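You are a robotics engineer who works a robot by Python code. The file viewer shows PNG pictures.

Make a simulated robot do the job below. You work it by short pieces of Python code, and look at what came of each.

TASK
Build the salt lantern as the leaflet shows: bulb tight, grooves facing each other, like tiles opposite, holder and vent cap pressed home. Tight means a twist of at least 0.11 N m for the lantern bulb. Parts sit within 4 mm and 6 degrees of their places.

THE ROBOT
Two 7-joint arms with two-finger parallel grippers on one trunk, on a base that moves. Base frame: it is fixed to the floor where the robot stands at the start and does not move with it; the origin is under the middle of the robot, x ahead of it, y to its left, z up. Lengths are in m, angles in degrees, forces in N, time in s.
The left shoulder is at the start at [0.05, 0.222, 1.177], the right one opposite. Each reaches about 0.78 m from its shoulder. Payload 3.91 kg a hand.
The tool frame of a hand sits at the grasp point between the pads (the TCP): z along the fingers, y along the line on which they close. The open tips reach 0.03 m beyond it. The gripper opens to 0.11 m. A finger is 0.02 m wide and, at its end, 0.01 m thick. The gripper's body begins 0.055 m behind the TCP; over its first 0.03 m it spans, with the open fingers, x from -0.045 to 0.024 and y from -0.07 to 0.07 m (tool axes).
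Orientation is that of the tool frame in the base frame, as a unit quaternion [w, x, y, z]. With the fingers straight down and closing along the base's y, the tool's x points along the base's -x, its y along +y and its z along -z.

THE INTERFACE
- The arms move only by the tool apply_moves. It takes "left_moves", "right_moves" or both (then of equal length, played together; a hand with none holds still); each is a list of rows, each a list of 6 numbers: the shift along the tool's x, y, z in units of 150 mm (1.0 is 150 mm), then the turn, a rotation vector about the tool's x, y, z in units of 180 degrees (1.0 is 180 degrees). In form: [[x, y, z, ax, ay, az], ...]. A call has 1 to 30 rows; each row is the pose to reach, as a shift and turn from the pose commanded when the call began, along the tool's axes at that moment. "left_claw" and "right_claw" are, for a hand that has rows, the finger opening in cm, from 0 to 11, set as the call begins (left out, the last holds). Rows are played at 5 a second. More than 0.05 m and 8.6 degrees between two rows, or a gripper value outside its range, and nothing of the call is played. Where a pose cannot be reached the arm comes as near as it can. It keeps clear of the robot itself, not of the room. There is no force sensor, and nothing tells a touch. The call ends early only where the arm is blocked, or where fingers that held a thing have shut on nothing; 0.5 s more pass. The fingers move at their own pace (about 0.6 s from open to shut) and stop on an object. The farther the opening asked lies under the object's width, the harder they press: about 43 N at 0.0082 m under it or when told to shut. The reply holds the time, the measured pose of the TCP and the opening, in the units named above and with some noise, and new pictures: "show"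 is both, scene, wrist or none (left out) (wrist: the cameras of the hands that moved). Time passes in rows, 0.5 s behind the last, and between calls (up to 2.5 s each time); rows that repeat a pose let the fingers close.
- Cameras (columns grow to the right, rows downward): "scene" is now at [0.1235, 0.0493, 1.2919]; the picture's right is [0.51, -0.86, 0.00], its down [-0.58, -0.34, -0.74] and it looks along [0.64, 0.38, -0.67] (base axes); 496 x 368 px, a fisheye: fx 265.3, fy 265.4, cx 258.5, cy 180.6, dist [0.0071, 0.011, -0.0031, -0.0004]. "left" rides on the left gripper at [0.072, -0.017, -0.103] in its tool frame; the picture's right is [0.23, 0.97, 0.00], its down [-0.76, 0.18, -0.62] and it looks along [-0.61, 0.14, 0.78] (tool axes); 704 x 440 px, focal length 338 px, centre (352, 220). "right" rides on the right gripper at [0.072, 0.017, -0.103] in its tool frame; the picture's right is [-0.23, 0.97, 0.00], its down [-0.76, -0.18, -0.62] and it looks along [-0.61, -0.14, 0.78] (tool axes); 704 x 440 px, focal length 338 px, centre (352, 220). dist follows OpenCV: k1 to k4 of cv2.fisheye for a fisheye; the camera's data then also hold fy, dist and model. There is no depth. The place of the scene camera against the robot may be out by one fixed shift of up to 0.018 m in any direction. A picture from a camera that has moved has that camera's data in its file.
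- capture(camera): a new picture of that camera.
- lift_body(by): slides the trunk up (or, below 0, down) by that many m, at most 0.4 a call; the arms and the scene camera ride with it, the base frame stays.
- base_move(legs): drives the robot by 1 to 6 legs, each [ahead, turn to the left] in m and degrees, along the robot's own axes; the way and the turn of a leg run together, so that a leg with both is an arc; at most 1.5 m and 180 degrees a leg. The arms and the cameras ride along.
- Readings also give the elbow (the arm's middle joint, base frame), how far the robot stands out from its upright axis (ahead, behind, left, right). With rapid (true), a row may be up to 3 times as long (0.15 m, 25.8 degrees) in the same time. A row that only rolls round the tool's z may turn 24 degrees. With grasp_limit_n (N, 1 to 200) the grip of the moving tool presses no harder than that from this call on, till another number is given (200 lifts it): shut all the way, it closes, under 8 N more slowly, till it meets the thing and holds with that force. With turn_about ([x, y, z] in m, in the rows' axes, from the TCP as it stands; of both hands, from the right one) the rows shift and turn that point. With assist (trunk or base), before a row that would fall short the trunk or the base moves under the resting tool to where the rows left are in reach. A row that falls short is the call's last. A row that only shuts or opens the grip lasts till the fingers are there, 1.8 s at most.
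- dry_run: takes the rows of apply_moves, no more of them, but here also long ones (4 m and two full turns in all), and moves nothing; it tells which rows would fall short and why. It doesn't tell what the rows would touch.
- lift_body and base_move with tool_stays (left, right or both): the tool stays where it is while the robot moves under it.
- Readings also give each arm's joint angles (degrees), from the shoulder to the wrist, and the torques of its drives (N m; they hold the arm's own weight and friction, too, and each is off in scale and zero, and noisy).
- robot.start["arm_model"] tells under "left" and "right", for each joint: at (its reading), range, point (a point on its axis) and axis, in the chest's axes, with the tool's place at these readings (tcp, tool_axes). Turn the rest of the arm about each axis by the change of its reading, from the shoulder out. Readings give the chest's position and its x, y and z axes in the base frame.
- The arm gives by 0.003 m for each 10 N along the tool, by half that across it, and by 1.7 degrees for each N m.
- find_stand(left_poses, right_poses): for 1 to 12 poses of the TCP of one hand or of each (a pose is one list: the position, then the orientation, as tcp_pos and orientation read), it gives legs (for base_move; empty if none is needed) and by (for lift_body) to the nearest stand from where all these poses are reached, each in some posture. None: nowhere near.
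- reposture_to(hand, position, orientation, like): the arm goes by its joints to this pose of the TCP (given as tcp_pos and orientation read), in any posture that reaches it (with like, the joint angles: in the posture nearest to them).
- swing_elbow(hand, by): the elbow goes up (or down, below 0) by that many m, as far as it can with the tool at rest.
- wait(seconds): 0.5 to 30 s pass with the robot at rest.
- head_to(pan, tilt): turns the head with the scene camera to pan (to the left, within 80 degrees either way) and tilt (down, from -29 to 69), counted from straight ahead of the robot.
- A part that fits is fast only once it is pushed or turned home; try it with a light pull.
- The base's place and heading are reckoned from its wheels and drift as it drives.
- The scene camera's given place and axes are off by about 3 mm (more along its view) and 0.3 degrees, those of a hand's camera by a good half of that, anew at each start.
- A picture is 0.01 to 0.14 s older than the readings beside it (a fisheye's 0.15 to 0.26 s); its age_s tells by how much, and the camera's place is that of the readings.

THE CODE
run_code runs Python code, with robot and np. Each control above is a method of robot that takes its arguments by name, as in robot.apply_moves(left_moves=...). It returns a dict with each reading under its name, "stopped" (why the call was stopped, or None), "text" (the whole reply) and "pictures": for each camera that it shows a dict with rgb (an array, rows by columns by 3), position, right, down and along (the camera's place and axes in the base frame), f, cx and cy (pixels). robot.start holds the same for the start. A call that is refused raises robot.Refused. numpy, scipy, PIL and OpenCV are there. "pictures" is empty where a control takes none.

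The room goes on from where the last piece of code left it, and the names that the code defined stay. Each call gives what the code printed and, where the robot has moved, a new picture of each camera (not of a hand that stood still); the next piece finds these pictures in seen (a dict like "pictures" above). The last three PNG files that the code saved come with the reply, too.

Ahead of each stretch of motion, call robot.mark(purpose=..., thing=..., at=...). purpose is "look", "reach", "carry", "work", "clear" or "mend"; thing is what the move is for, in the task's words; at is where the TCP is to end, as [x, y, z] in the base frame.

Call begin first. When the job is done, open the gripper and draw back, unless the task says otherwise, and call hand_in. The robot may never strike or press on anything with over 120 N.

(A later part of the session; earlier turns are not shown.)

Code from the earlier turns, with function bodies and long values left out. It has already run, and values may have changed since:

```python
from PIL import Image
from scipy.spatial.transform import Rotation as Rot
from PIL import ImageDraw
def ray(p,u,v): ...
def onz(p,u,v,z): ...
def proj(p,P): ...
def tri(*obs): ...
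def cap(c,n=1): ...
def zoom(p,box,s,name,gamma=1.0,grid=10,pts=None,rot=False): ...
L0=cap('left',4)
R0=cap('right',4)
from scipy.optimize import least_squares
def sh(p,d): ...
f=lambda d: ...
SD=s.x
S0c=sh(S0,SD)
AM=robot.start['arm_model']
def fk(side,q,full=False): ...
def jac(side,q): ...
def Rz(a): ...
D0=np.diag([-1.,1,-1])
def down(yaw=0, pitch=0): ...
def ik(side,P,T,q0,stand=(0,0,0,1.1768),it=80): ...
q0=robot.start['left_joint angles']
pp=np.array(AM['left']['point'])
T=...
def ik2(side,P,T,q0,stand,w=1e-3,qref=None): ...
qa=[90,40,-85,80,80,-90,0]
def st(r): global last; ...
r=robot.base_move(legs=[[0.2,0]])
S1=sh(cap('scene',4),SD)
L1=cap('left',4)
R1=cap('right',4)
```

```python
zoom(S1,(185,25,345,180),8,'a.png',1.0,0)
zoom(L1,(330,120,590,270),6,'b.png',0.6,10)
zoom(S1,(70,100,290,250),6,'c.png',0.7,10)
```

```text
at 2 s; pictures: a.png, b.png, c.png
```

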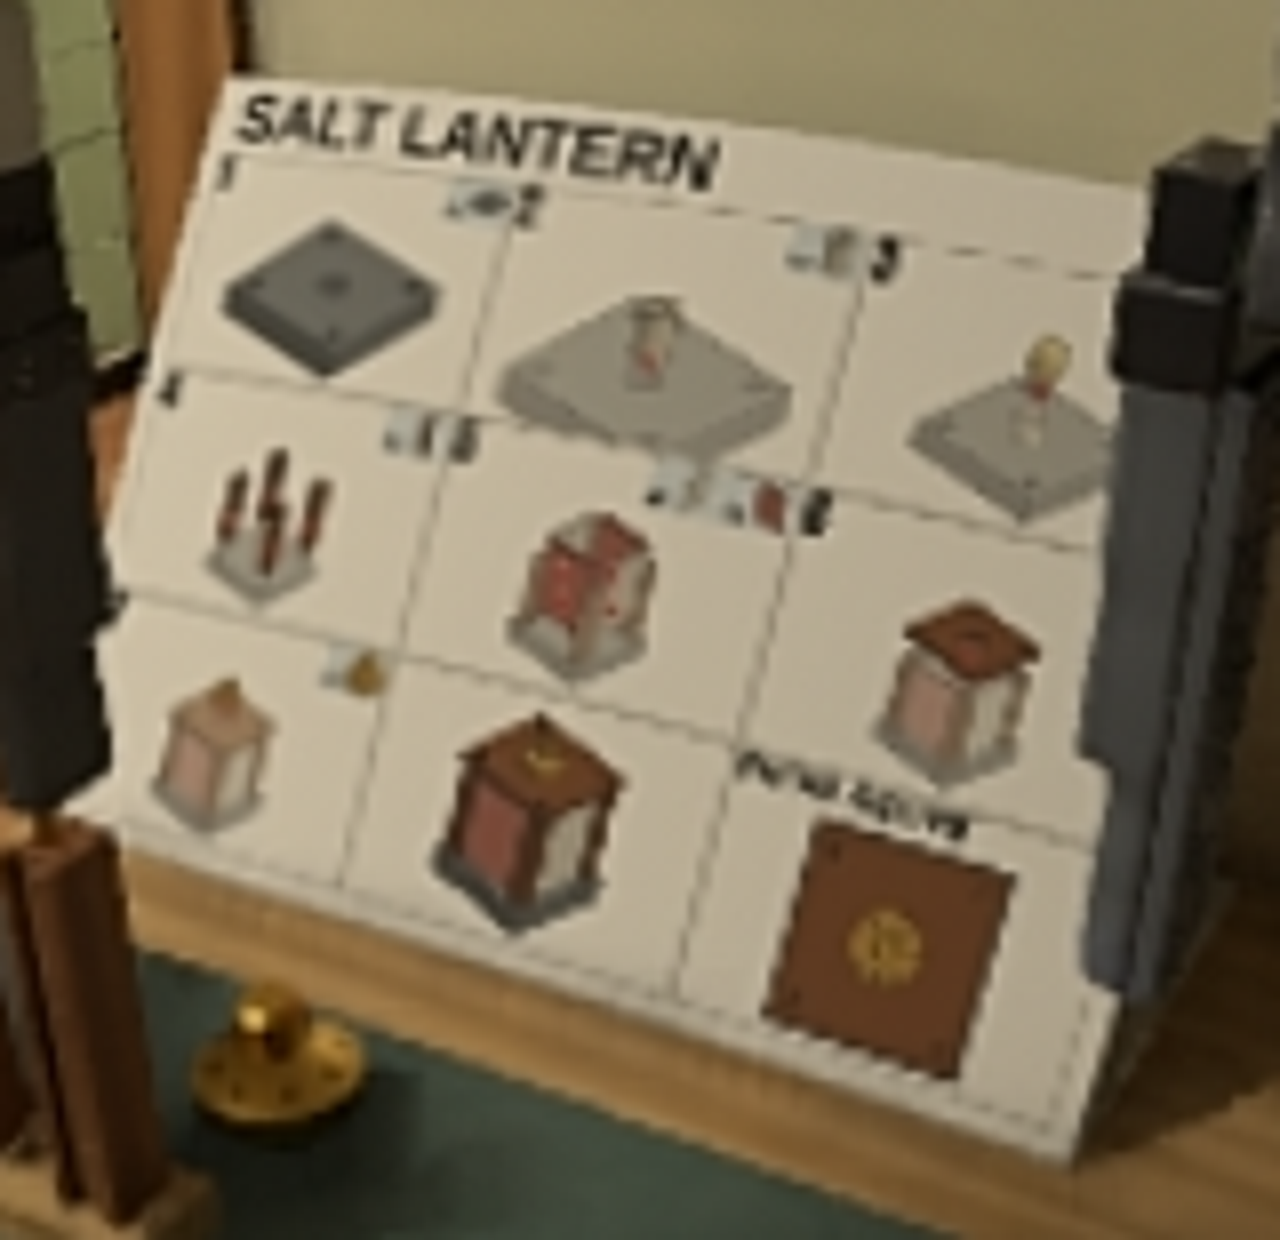

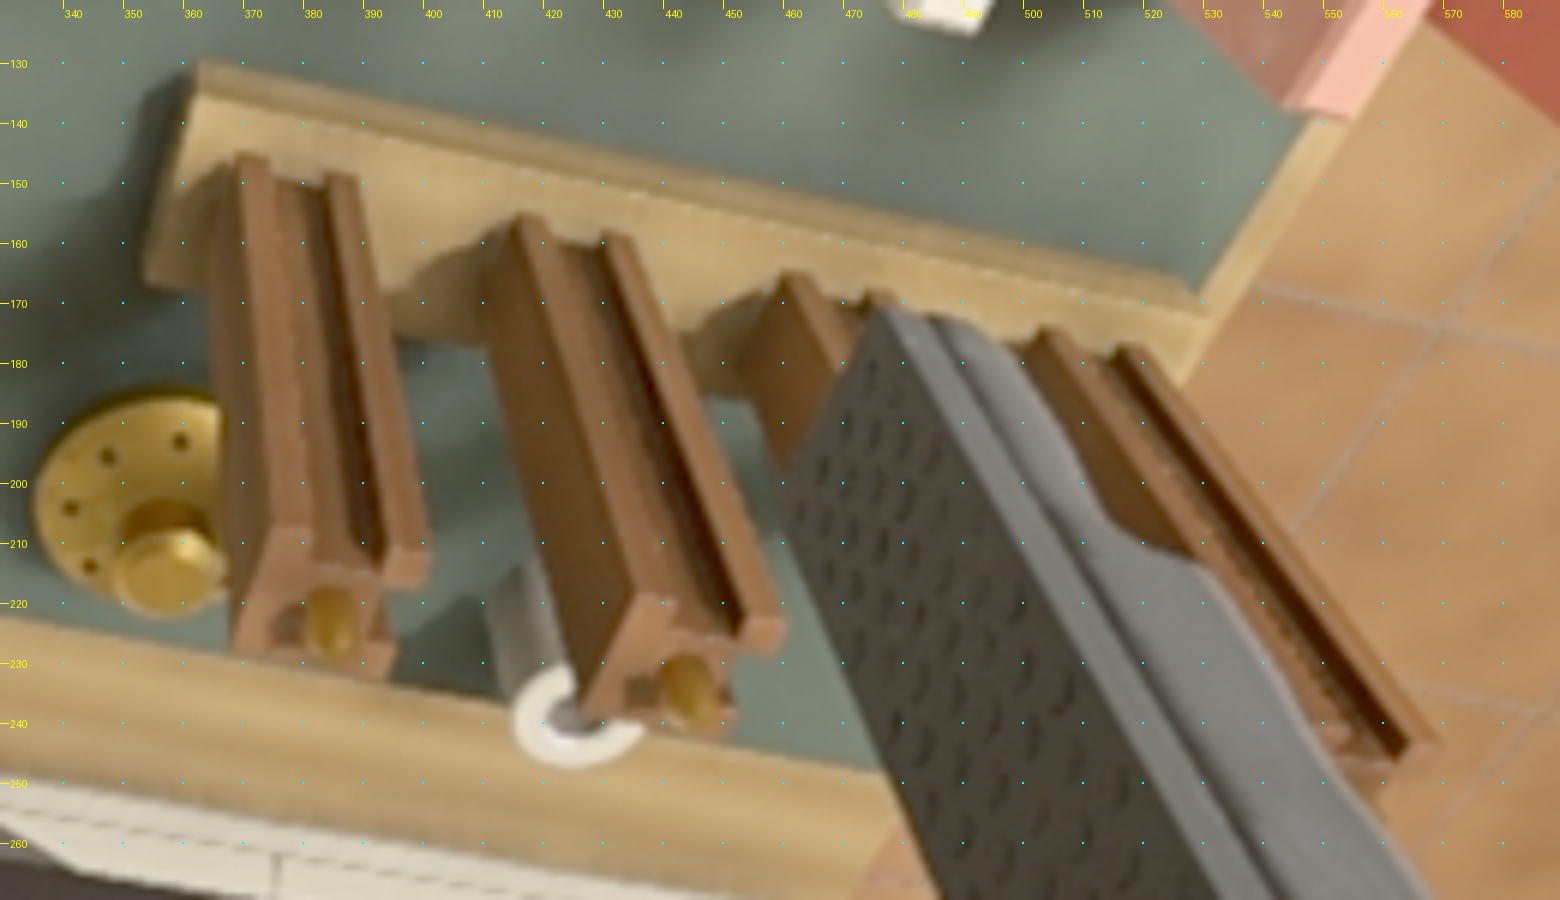

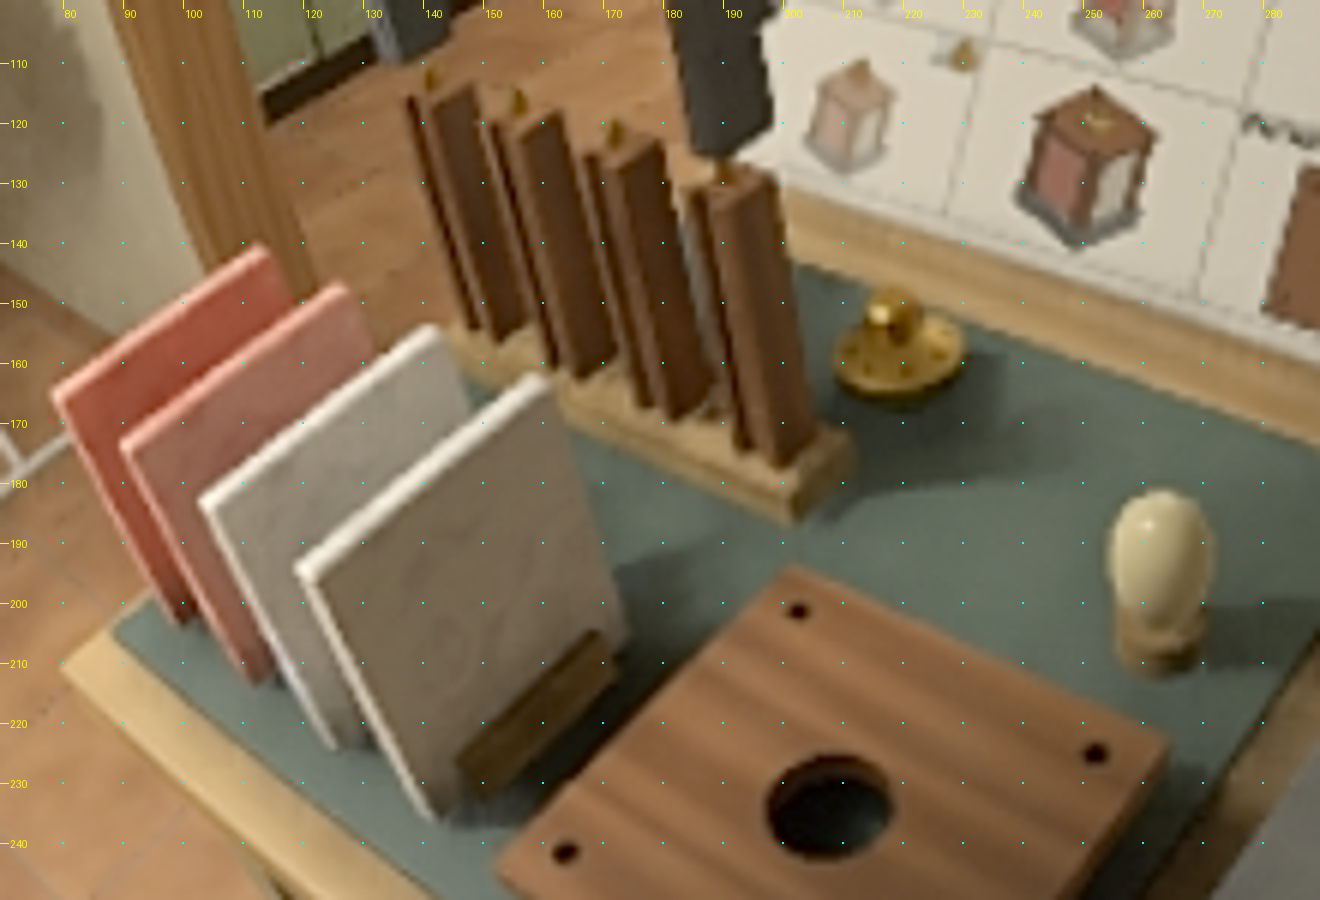

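```python
a=cap('left');b=cap('left');print(np.abs(a['rgb'].astype(int)-b['rgb']).mean())
for q in (S1,L1,R1): print({k:v for k,v in q.items() if k!='rgb'})
zoom(R1,(300,0,704,180),4,'a.png',0.6,20)
zoom(L1,(0,0,400,170),4,'b.png',0.6,20)
zoom(L1,(380,0,704,170),5,'c.png',0.7,20)
```

```text
6.136383006198347
{'position': array([0.3251, 0.0473, 1.2744]), 'right': array([ 0.5083, -0.8612, -0.0001]), 'down': array([-0.5765, -0.3401, -0.743 ]), 'along': array([ 0.6398,  0.3777, -0.6693]), 'f': 265.3, 'cx': 258.5, 'cy': 180.6, 'fy': 265.4, 'dist': array([ 0.0071,  0.011 , -0.0031, -0.0004]), 'model': 'fisheye', 'age_s': 0.236}
{'position': array([0.4787, 0.3311, 1.235 ]), 'right': array([-0.2275,  0.9738,  0.0019]), 'down': array([0.7623, 0.1768, 0.6226]), 'along': array([ 0.6059,  0.1431, -0.7825]), 'f': 338.1, 'cx': 352.0, 'cy': 220.0, 'age_s': 0.109}
{'position': array([0.4675, 0.0526, 1.2721]), 'right': array([0.228 , 0.9737, 0.0008]), 'down': array([ 0.7612, -0.1788,  0.6234]), 'along': array([ 0.6072, -0.1416, -0.7819]), 'f': 338.1, 'cx': 352.0, 'cy': 220.0, 'age_s': 0.095}
at 2 s; pictures: a.png, b.png, c.png
```

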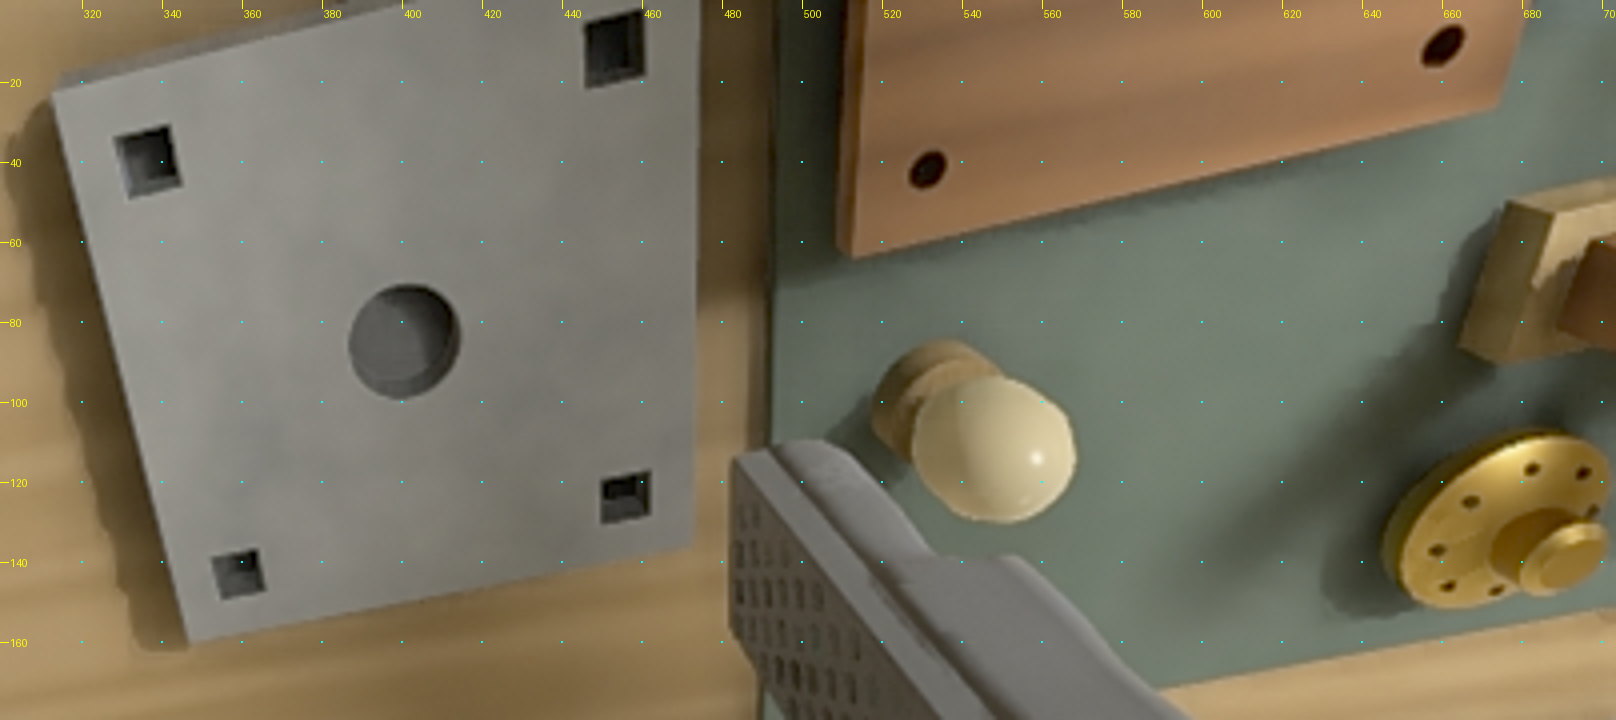

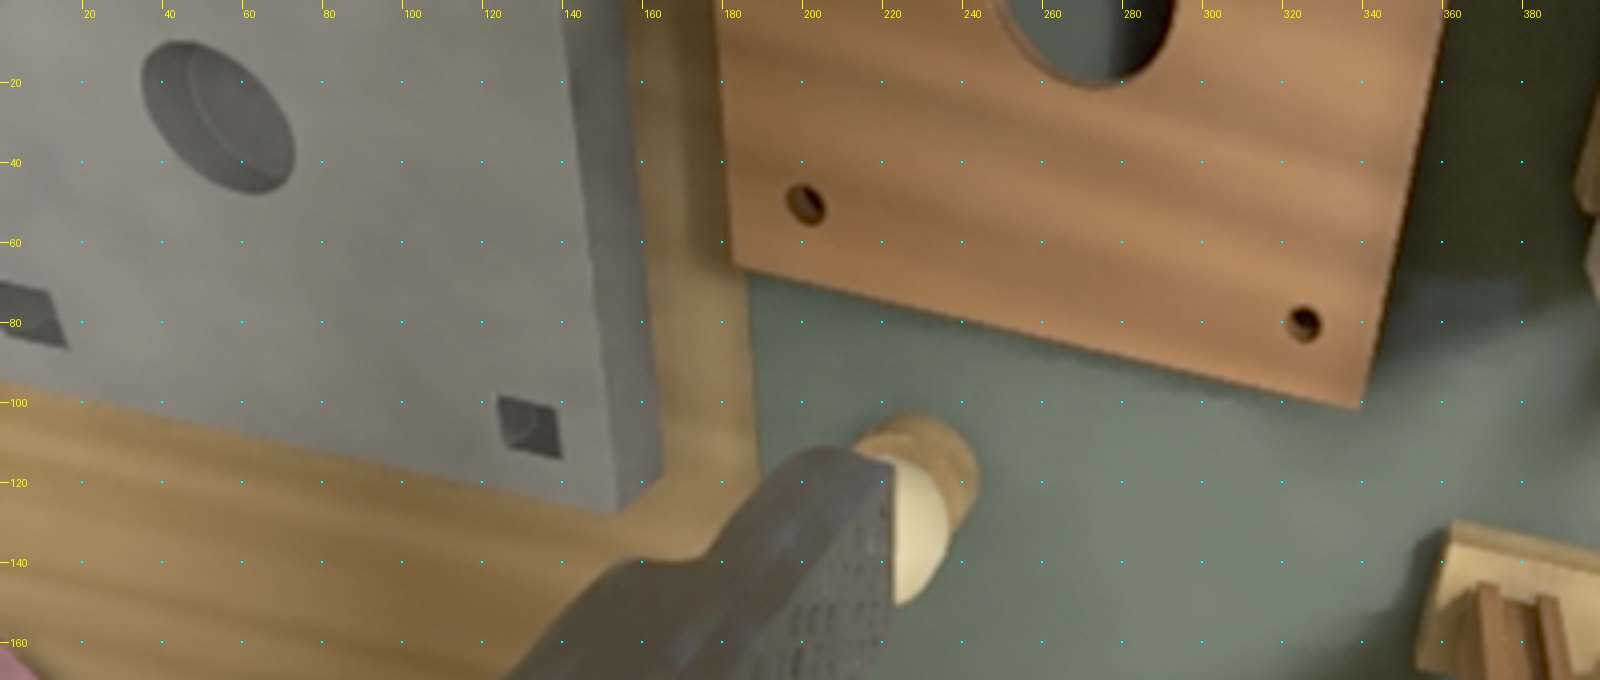

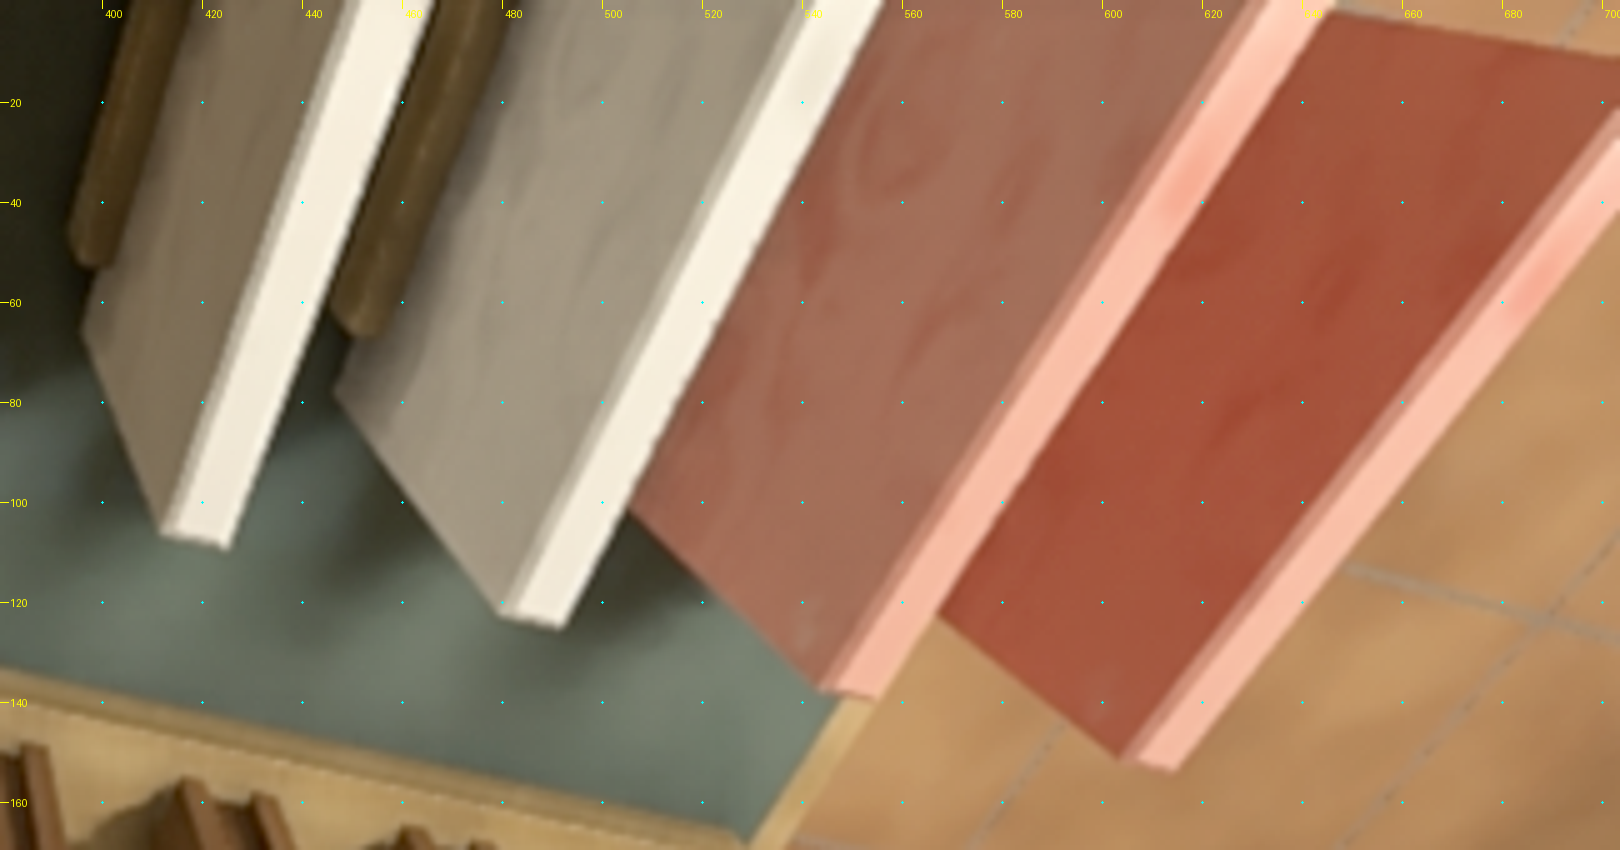

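```python
print('base FL',tri((R1,455.8,123.6),(L1,131.8,106.2)))
print('base C',tri((R1,400.7,85),(L1,54.2,29.3)))
print('base FL corner',tri((R1,472.5,136),(L1,153.7,128)))
print('base FR hole corner',tri((R1,365.7,147.2),(L1,16.7,87)))
print('roof FR',tri((R1,531.4,41.9),(L1,200.9,50.6)))
print('roof FL',tri((R1,660.2,10.9),(L1,325.3,80.6)))
print('roof FRc',tri((R1,512.7,64),(L1,182.7,65.3)))
print('roof FLc',tri((R1,674,26),(L1,339.7,102)))
print('cap knob',tri((R1,691,139),(L1,357.5,216)))
print('rack',tri((R1,687.7,52.3),(L1,362.5,135)),tri((R1,676.2,49.7),(L1,362.3,129.5)))
for n,u,v in [('NL',453.2,11.7),('FL',455.8,123.6),('FR',359,143),('NR',336.7,40),('C',400.7,85),('Cl',414.7,85),('Cr',386.7,85),('c',312.7,23),('c',346.5,160),('c',472.5,136),('h',328,33.7),('h',342,30.7),('h',345.2,46),('h',331.7,49.2)]: print(n,onz(R1,u,v,.885))
print('pin1',tri((L1,385,224),(S1,189.7,127.5)))
print('pin2',tri((L1,444.5,235),(S1,172,121.5)))
print('holder top',tri((L1,426,238.5),(S0c,236.5,106.5)))
print('bulb',tri((R1,548,111.7),(S1,263,193)))
for u,v in [(418,108.3),(486.5,124),(550,138.5),(610,152.5)]: print('tile far',onz(L1,u,v,.981))
```

```text
base FL (array([0.6539, 0.1368, 0.8844]), [0.4, 0.4])
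base C (array([0.5947, 0.079 , 0.8834]), [0.5, 0.5])
base FL corner (array([0.6742, 0.156 , 0.8845]), [0.1, 0.1])
base FR hole corner (array([0.6605, 0.0255, 0.8823]), [0.4, 0.4])
roof FR (array([0.5796, 0.2126, 0.8939]), [0.5, 0.5])
roof FL (array([0.5791, 0.3289, 0.8959]), [0.6, 0.6])
roof FRc (array([0.5967, 0.1954, 0.8941]), [0.4, 0.4])
roof FLc (array([0.5964, 0.3467, 0.8953]), [0.6, 0.6])
cap knob (array([0.7234, 0.3959, 0.9084]), [0.4, 0.4])
rack (array([0.6311, 0.3795, 0.8823]), [0.5, 0.5]) (array([0.6319, 0.3799, 0.866 ]), [0.3, 0.3])
NL [0.5361 0.1389 0.885 ]
FL [0.6532 0.1367 0.885 ]
FR [0.6513 0.0188 0.885 ]
NR [0.5341 0.0212 0.885 ]
C [0.5937 0.0789 0.885 ]
Cl [0.5973 0.0941 0.885 ]
Cr [0.5902 0.0638 0.885 ]
c [0.5139 0.0017 0.885 ]
c [ 0.6707 -0.0019  0.885 ]
c [0.6739 0.1559 0.885 ]
h [0.5265 0.014  0.885 ]
h [0.5271 0.0285 0.885 ]
h [0.5415 0.0283 0.885 ]
h [0.5412 0.0139 0.885 ]
pin1 (array([0.6524, 0.4026, 1.0054]), [1.6, 1.6])
pin2 (array([0.6543, 0.459 , 1.0041]), [1.0, 1.0])
holder top (array([0.7431, 0.493 , 0.9041]), [0.1, 0.1])
bulb (array([0.654 , 0.2322, 0.9023]), [1.3, 1.3])
tile far [0.5583 0.4018 0.981 ]
tile far [0.5579 0.4584 0.981 ]
tile far [0.5575 0.514  0.981 ]
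tile far [0.5573 0.5698 0.981 ]
at 2 s; pictures: none, as the robot has not moved
```

```python
print('leaflet TL',tri((S0c,247.5,24.5),(S1,213.3,34)))
print('box',tri((R0,135,262),(R1,48,160)), 'tray',onz(R1,60,168,.88),onz(R1,135,258,.88))
STD=(0.2015,0,0,1.177)
TR=np.array([[0,0,1],[1,0,0],[0,1,0]],float).T
qr=np.array(last['right_joint angles']);ql=np.array(last['left_joint angles'])
for q0 in (qr,[60,50,-60,90,0,30,0],[60,50,60,90,0,30,0],[40,30,-30,90,90,60,-90],[40,30,-30,90,-90,-60,90],[40,30,-30,90,-90,60,-90]):
    q,e=ik2('right',[.618,-.127,1.008],TR,q0,STD,w=5e-3);print(q.round(0),round(e,4),fk('right',q,True)[2][3]+[STD[0],0,STD[3]])
q,e=ik2('left',[.68,.44,1.13],down(15,28),qa,STD,w=5e-3);print(q.round(0),e);qL1=q
for s in np.linspace(0,1,9):
    p,t=fk('left',ql+(q-ql)*s);print(p+[STD[0],0,STD[3]],t[:,2])
for P,y in (([.743,.493,1.07],45),([.743,.493,.915],45),([.594,.079,.93],45),([.594,.079,.93],0)):
    q,e=ik2('left',P,down(y),qa,STD,w=5e-3);print(q.round(0),e)
zoom(S1,(60,0,260,140),6,'a.png',0.6,10)
```

```text
leaflet TL (array([0.9953, 0.6086, 1.1204]), [1.0, 1.0])
box (array([ 0.5923, -0.409 ,  0.8559]), [1.7, 1.7]) tray [ 0.5984 -0.3737  0.88  ] [ 0.7683 -0.3804  0.88  ]
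[ 28.  51. -38.  98. -35.  60. -88.] 0.0 [ 0.3592 -0.4449  1.0105]
[ 28.  51. -38.  98. -35.  60. -88.] 0.0 [ 0.3592 -0.4449  1.0105]
[ 27.  50. -36.  98. -37.  61. -87.] 0.0 [ 0.3576 -0.4417  1.0052]
[ 28.  51. -38.  98. -35.  60. -88.] 0.0 [ 0.3592 -0.4449  1.0104]
[  93.   56. -127.   98. -156.  -56.   47.] 0.0001 [ 0.4304 -0.4608  1.1737]
[ 28.  51. -38.  98. -35.  60. -88.] 0.0 [ 0.3592 -0.4449  1.0104]
[101.  76. -80.  99.  79. -87.  36.] 4.3959962791068405e-05
[0.5527 0.3471 1.1323] [ 0.0012  0.0006 -1.    ]
[0.5526 0.3956 1.1364] [ 0.0974 -0.007  -0.9952]
[0.5527 0.4325 1.1306] [ 0.1745 -0.0224 -0.9844]
[0.5585 0.4561 1.1182] [ 0.2354 -0.0407 -0.971 ]
[0.5726 0.4667 1.1045] [ 0.2836 -0.0541 -0.9574]
[0.5948 0.4665 1.0951] [ 0.3237 -0.0529 -0.9447]
[0.6226 0.4589 1.0946] [ 0.3614 -0.0276 -0.932 ]
[0.6522 0.4485 1.1058] [ 0.4033  0.0293 -0.9146]
[0.68 0.44 1.13] [ 0.4536  0.1215 -0.8829]
[101.  47. -94.  38.  92. -98.  36.] 8.035320976202274e-05
[ 78.  47. -80.  39.  84. -84.  36.] 4.473976239673885e-05
[ 88.  30. -99. 108.  86. -81. 124.] 4.007696971863885e-05
[  89.   30. -100.  108.   86.  -81.   79.] 2.312602559814463e-05
at 2 s; pictures: a.png
```

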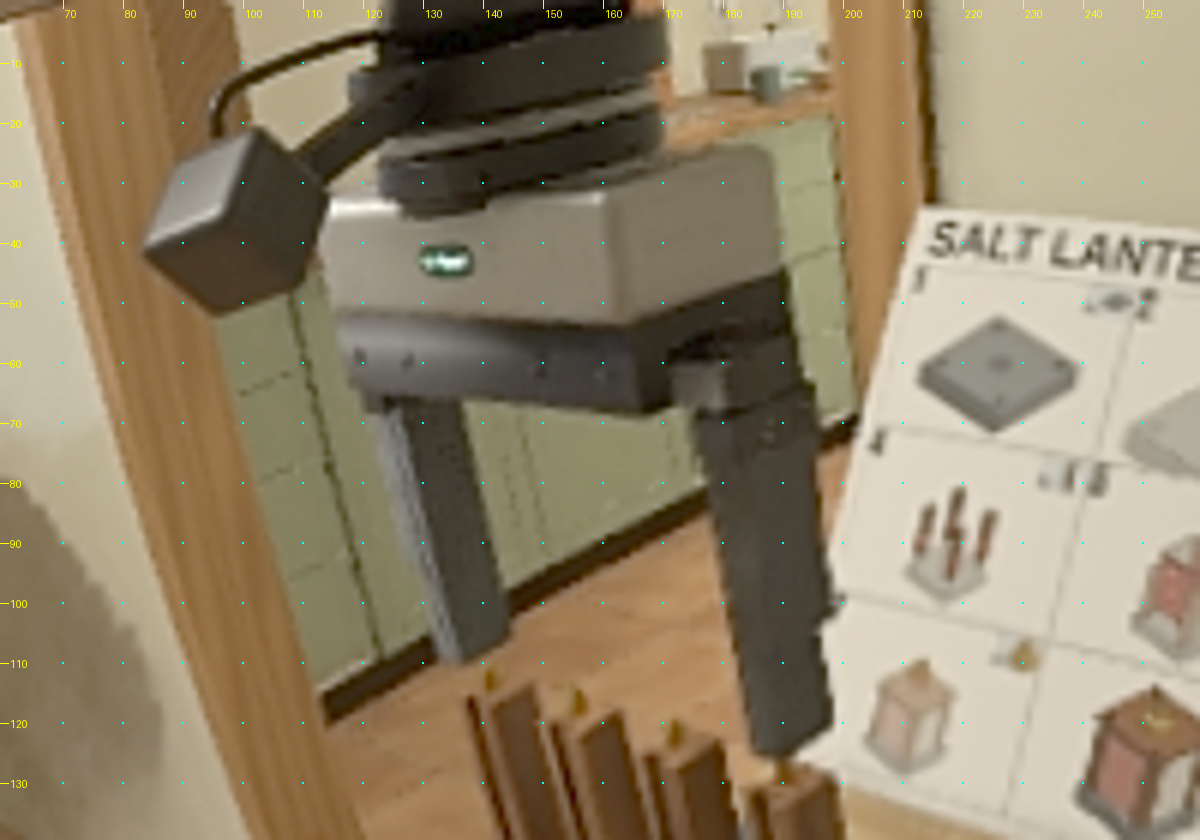

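```python
def quat(T):
    x,y,z,w=Rot.from_matrix(T).as_quat();return [float(w),float(x),float(y),float(z)]
def mat(q): return Rot.from_quat([q[1],q[2],q[3],q[0]]).as_matrix()
def meas(s,r=None):
    r=r or last
    return np.array(r[s+'_tcp_pos']),mat(r[s+'_orientation'])
cmd={'right':(np.array([0.5414,0.0372,1.1695]),down(0))}
robot.mark(purpose='reach',thing='holder',at=[0.743,0.493,0.915])
P=np.array([.69,.42,1.13]);Tt=down(5,28)
r=robot.reposture_to(hand='left',position=P.tolist(),orientation=quat(Tt),like=[101,72,-82,99,80,-87,28]);st(r)
cmd['left']=(P,Tt)
L2=cap('left',6)
zoom(L2,(100,0,600,300),3,'a.png',1,0,rot=True)
```

```text
stopped: None t 6.1
left [0.6899, 0.4194, 1.1298] [0.24, -0.043, 0.97, 0.012] w 0.1101 q [98.2, 74.5, -76.9, 97.5, 81.9, -85.9, 27.3] tq [10.5, -1.18, 6.38, -0.67, -0.31, 0.33, 0.03]
right [0.5421, 0.0386, 1.1697] [-0.001, 0.0, 1.0, -0.001] w 0.1099 q [114.5, 8.2, -81.5, 93.8, -64.6, 99.5, -90.4] tq [11.56, 1.16, 5.01, -1.94, 0.02, 0.02, 0.01]
chest [0.2025, -0.0001, 1.1769] [0.2006, -0.0022, 0.0]
at 6 s; pictures: scene, left, a.png
```

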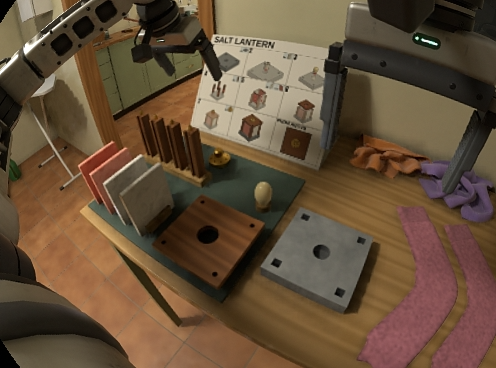

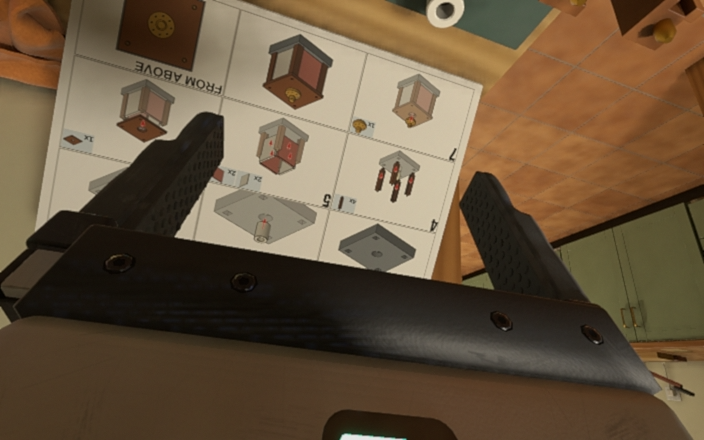

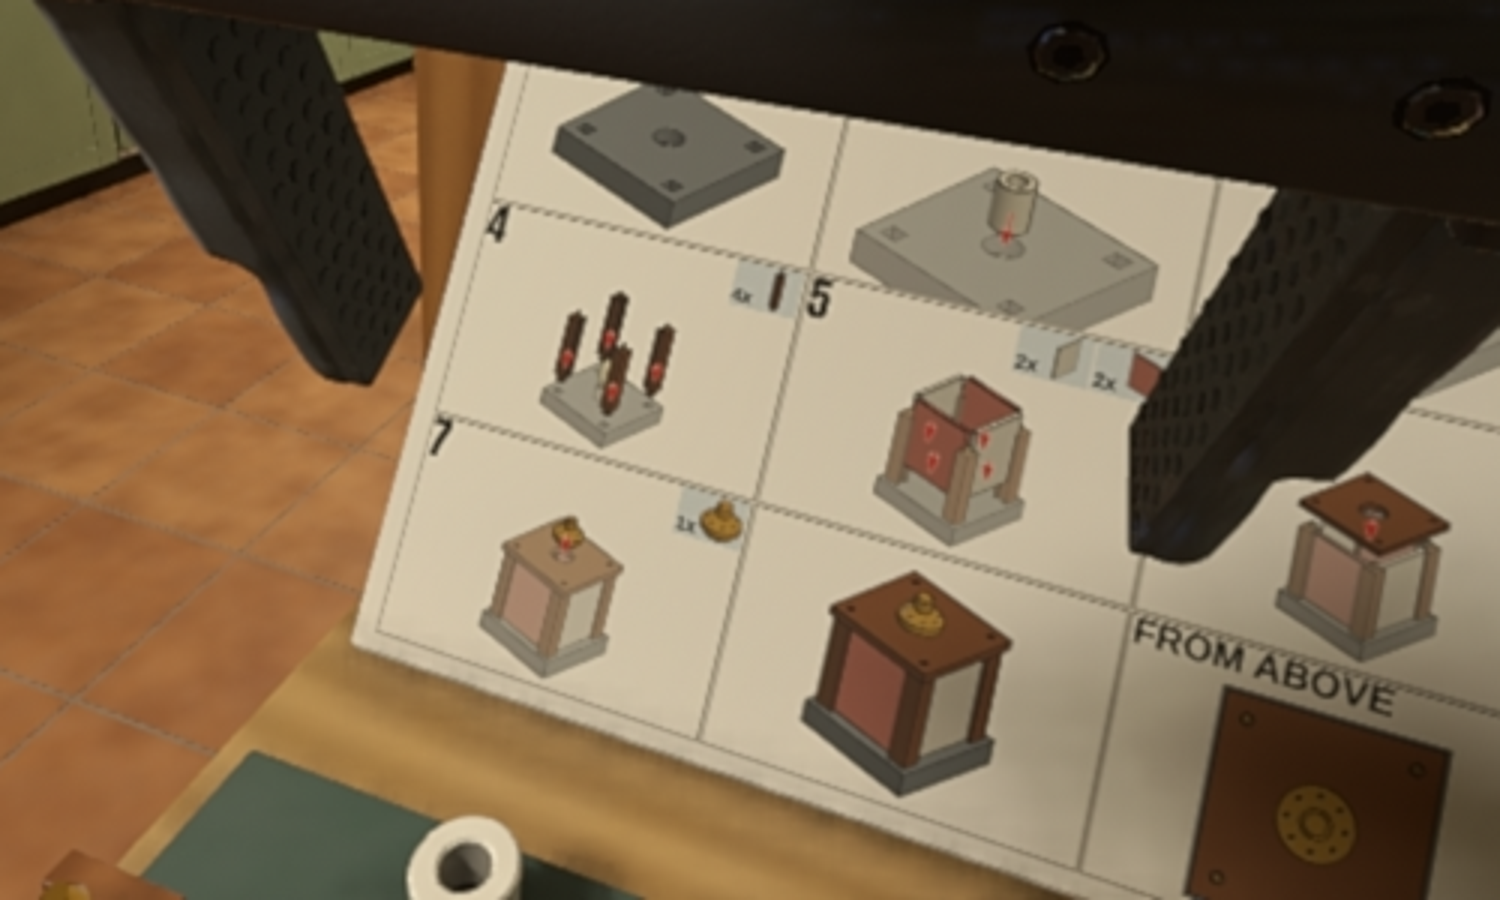

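```python
from scipy.spatial.transform import Slerp
from scipy.ndimage import gaussian_filter1d
def dense(start,wps,rad=0.03):
    Ps=[np.array(start[0],float)]+[np.array(w[0],float) for w in wps];Ts=[start[1]]+[w[1] for w in wps]
    n=len(wps);M=200;s=np.linspace(0,n,n*M+1)
    P=np.stack([np.interp(s,np.arange(n+1),[p[k] for p in Ps]) for k in range(3)],1)
    for i in range(1,n):
        la=np.linalg.norm(Ps[i]-Ps[i-1]);lb=np.linalg.norm(Ps[i+1]-Ps[i])
        if min(la,lb)<1e-4: continue
        rr=min(rad,la*.45,lb*.45);a=int(M*rr/la);b=int(M*rr/lb)
        if a<1 or b<1: continue
        A=P[i*M-a].copy();B=P[i*M+b].copy()
        t=np.concatenate([np.linspace(0,.5,a+1)[:-1],np.linspace(.5,1,b+1)])[:,None]
        P[i*M-a:i*M+b+1]=(1-t)**2*A+2*t*(1-t)*Ps[i]+t**2*B
    R=Slerp(np.arange(n+1),Rot.from_matrix(np.array(Ts)))(s)
    v=np.repeat([w[2] if len(w)>2 else 0.045 for w in wps],M)
    c=np.maximum(np.linalg.norm(np.diff(P,axis=0),axis=1)/v,np.degrees((R[:-1].inv()*R[1:]).magnitude())/8.0)+1e-9
    return P,R,np.concatenate([[0],np.cumsum(c)])
def sample(d,N):
    P,R,c=d;w=np.ones(N)
    if N>=3: w[0]=.55;w[-1]=.45
    u=np.cumsum(w)/w.sum()*c[-1];u[-1]=c[-1]
    Pq=np.stack([np.interp(u,c,P[:,k]) for k in range(3)],1);Rq=Slerp(c,R)(np.minimum(u,c[-1]))
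    return list(zip(Pq,Rq.as_matrix()))
def torows(s,poses):
    P0,T0=cmd[s]
    return [np.concatenate([T0.T@(P-P0)/.15,Rot.from_matrix(T0.T@T).as_rotvec()/np.pi]).tolist() for P,T in poses]
def plan(left=None,right=None,rad=0.03):
    ds={s:dense(cmd[s],w,rad) for s,w in (('left',left),('right',right)) if w}
    tot=max(d[2][-1] for d in ds.values());N=int(np.ceil(tot))
    if N>=3: N=int(np.ceil(tot+1))
    return {s:sample(d,max(N,1)) for s,d in ds.items()}
def play(pl,dry=False,quiet=False,**kw):
    N=len(next(iter(pl.values())))
    if dry:
        print(N,robot.dry_run(**{s+'_moves':torows(s,p[:30]) for s,p in pl.items()})['text']);return
    for i in range(0,N,30):
        r=robot.apply_moves(**{s+'_moves':torows(s,p[i:i+30]) for s,p in pl.items()},**kw)
        for s,p in pl.items(): cmd[s]=p[i:i+30][-1]
        if r['stopped']: print('STOPPED',r['text']);break
    global last;last=r
    if not quiet:
      for s in pl:
        P,T=meas(s,r)
        print(s,'t',r['time_s'],'N',N,'pos',P,'err mm',((P-cmd[s][0])*1000).round(1),'deg',np.degrees(Rot.from_matrix(T@cmd[s][1].T).as_rotvec()).round(2),'w',r[s+'_grip_width'],'\n   q',r[s+'_joint angles'],'tq',r[s+'_joint torques'],'chest',r['chest position'])
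    if r['stopped']: raise RuntimeError('stopped')
    return r
def go(left=None,right=None,rad=0.03,**kw): return play(plan(left,right,rad),**kw)
print('holder',tri((L1,426,238.5),(L2,444.7,10),(S0c,236.5,106.5)))
go(left=[([.743,.493,1.06],down(45))],right=[([.618,-.127,1.008],TR)],dry=True)
```

```text
holder (array([0.7425, 0.4922, 0.9047]), [0.5, 0.8, 0.5])
17 every row is in reach
at 6 s; pictures: scene
```

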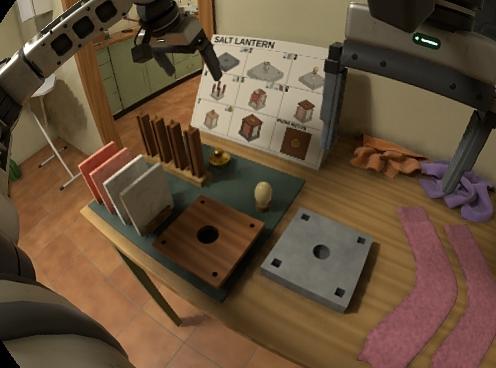

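```python
robot.mark(purpose='reach',thing='holder',at=[0.7425,0.4922,0.915])
go(left=[([.738,.485,1.07],down(40,5)),([.7425,.4922,0.985],down(45))],right=[([.618,-.127,1.008],TR)],left_claw=5.5)
L3=cap('left',6);R3=cap('right',6);S3=sh(cap('scene',4),SD)
zoom(L3,(250,60,450,220),7,'a.png',0.8,10,pts=[[.7425,.4922,.9047]])
zoom(R3,(200,0,520,290),4,'b.png',0.7,20,pts=[[.594,.079,.884],[.5361,.1389,.884],[.6532,.1367,.884],[.6513,.0188,.884],[.5341,.0212,.884]])
```

```text
left t 10.6 N 17 pos [0.7425 0.4931 0.9853] err mm [0.  0.9 0.3] deg [-0.11 -0.04  0.18] w 0.055 
   q [85.3, 50.0, -79.4, 43.4, 83.0, -92.5, 38.1] tq [15.01, 1.47, 4.08, 0.71, -0.01, -0.01, 0.04] chest [0.2024, 0.0, 1.1774]
right t 10.6 N 17 pos [ 0.6174 -0.1244  1.0064] err mm [-0.6  2.6 -1.6] deg [ 0.    0.   -0.23] w 0.1099 
   q [46.6, 59.2, -65.6, 98.4, -15.0, 54.0, -103.3] tq [9.29, 4.31, 5.66, 2.32, 0.8, 0.21, -0.02] chest [0.2024, 0.0, 1.1774]
at 11 s; pictures: scene, right, left, a.png, b.png
```

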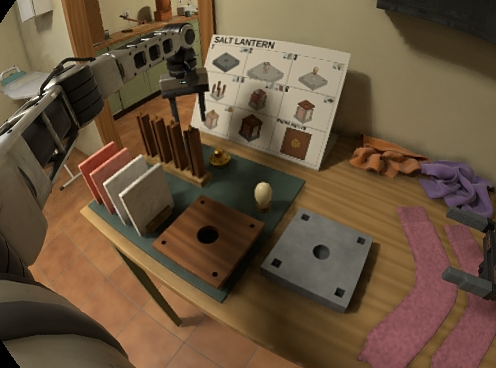

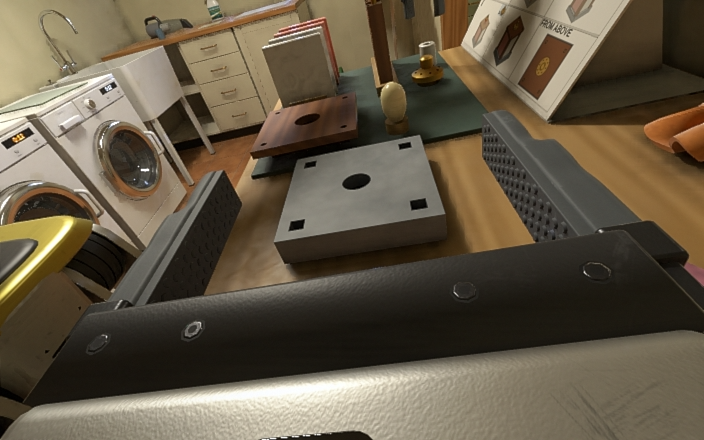

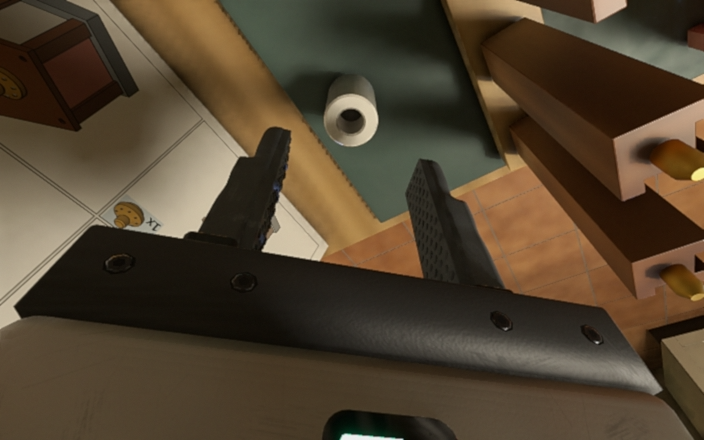

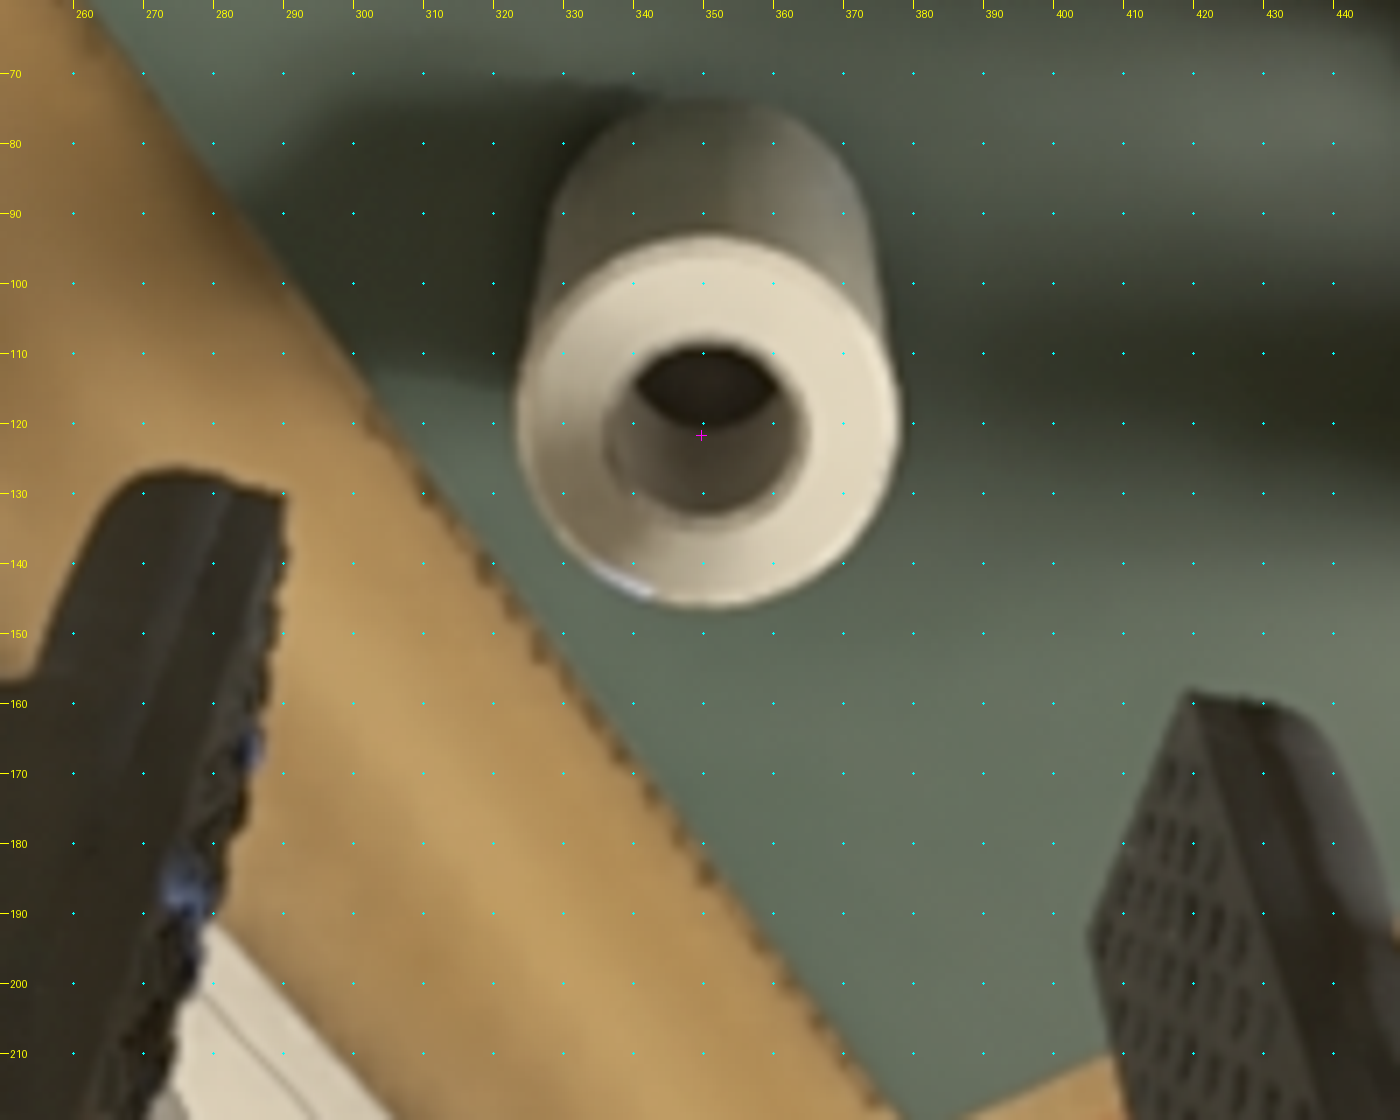

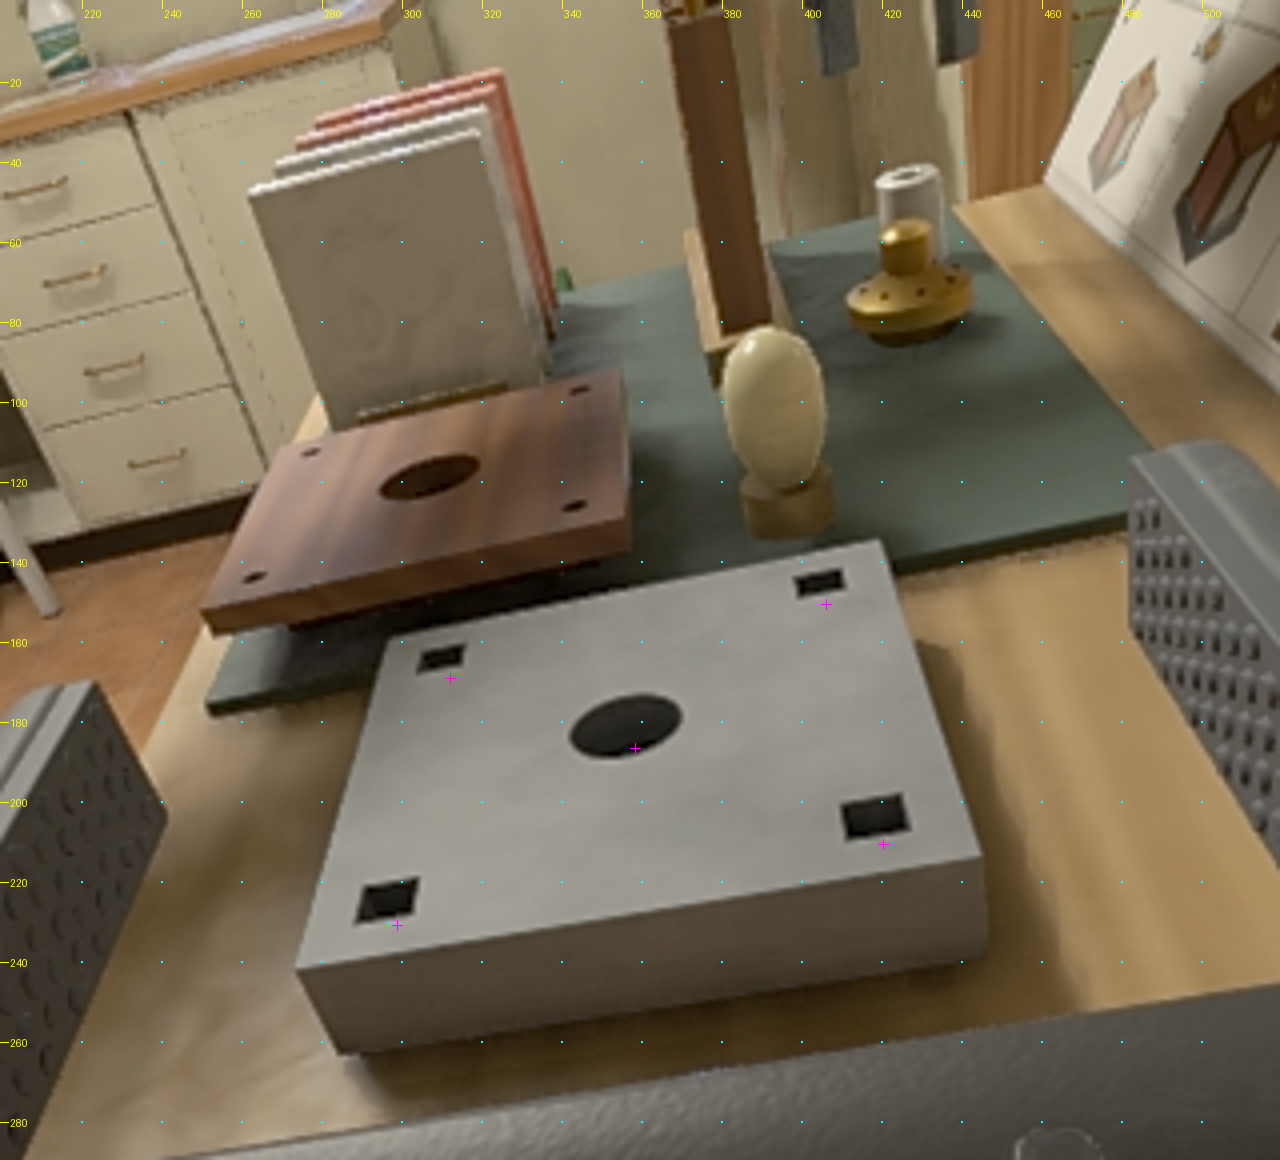

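```python
def tiles(items,name,half=12,s=14,gamma=0.7,cols=4):
    # items: (pic,u,v,label)
    W=2*half*s;rows=(len(items)+cols-1)//cols
    out=Image.new('RGB',(W*min(cols,len(items)),W*rows))
    for i,(p,u,v,lab) in enumerate(items):
        x0=int(round(u))-half;y0=int(round(v))-half
        a=(255*(p['rgb']/255.)**gamma).astype(np.uint8)
        im=Image.fromarray(a).crop((x0,y0,x0+2*half,y0+2*half)).resize((W,W),Image.BICUBIC);d=ImageDraw.Draw(im)
        X=(u-x0+.5)*s;Y=(v-y0+.5)*s
        d.line([(X-6,Y),(X+6,Y)],fill=(255,0,255));d.line([(X,Y-6),(X,Y+6)],fill=(255,0,255))
        d.text((4,4),f'{lab} {u:.1f},{v:.1f}',fill=(255,255,0));d.rectangle([0,0,W-1,W-1],outline=(0,0,255))
        out.paste(im,((i%cols)*W,(i//cols)*W))
    out.save(name)
tiles([(L1,223,115.5,'L-n'),(L0,223.5,160,'L-f'),(L2,477,171,'L+n'),(L2,459,204,'L+f'),(L3,290.3,130.3,'-n'),(L3,419,158,'+n'),(L3,404.8,193,'+f'),(L3,286,170,'-f'),(R3,482,114,'R+n'),(R3,482,158,'R+f'),(R3,223,170,'R-n'),(R3,241,203.5,'R-f')],'a.png')
zoom(L3,(470,0,704,310),4,'b.png',0.7,20)
for q in (L3,R3): print({k:v for k,v in q.items() if k!='rgb'})
```

```text
{'position': array([0.7014, 0.4296, 1.087 ]), 'right': array([-0.85  ,  0.5268, -0.0037]), 'down': array([0.4102, 0.6662, 0.6229]), 'along': array([ 0.3305,  0.528 , -0.7823]), 'f': 338.1, 'cx': 352.0, 'cy': 220.0, 'age_s': 0.114}
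{'position': array([ 0.6322, -0.2293,  1.0796]), 'right': array([ 0.9743, -0.0002, -0.2256]), 'down': array([-0.1766, -0.6225, -0.7624]), 'along': array([-0.1403,  0.7826, -0.6065]), 'f': 338.1, 'cx': 352.0, 'cy': 220.0, 'age_s': 0.099}
at 11 s; pictures: a.png, b.png
```

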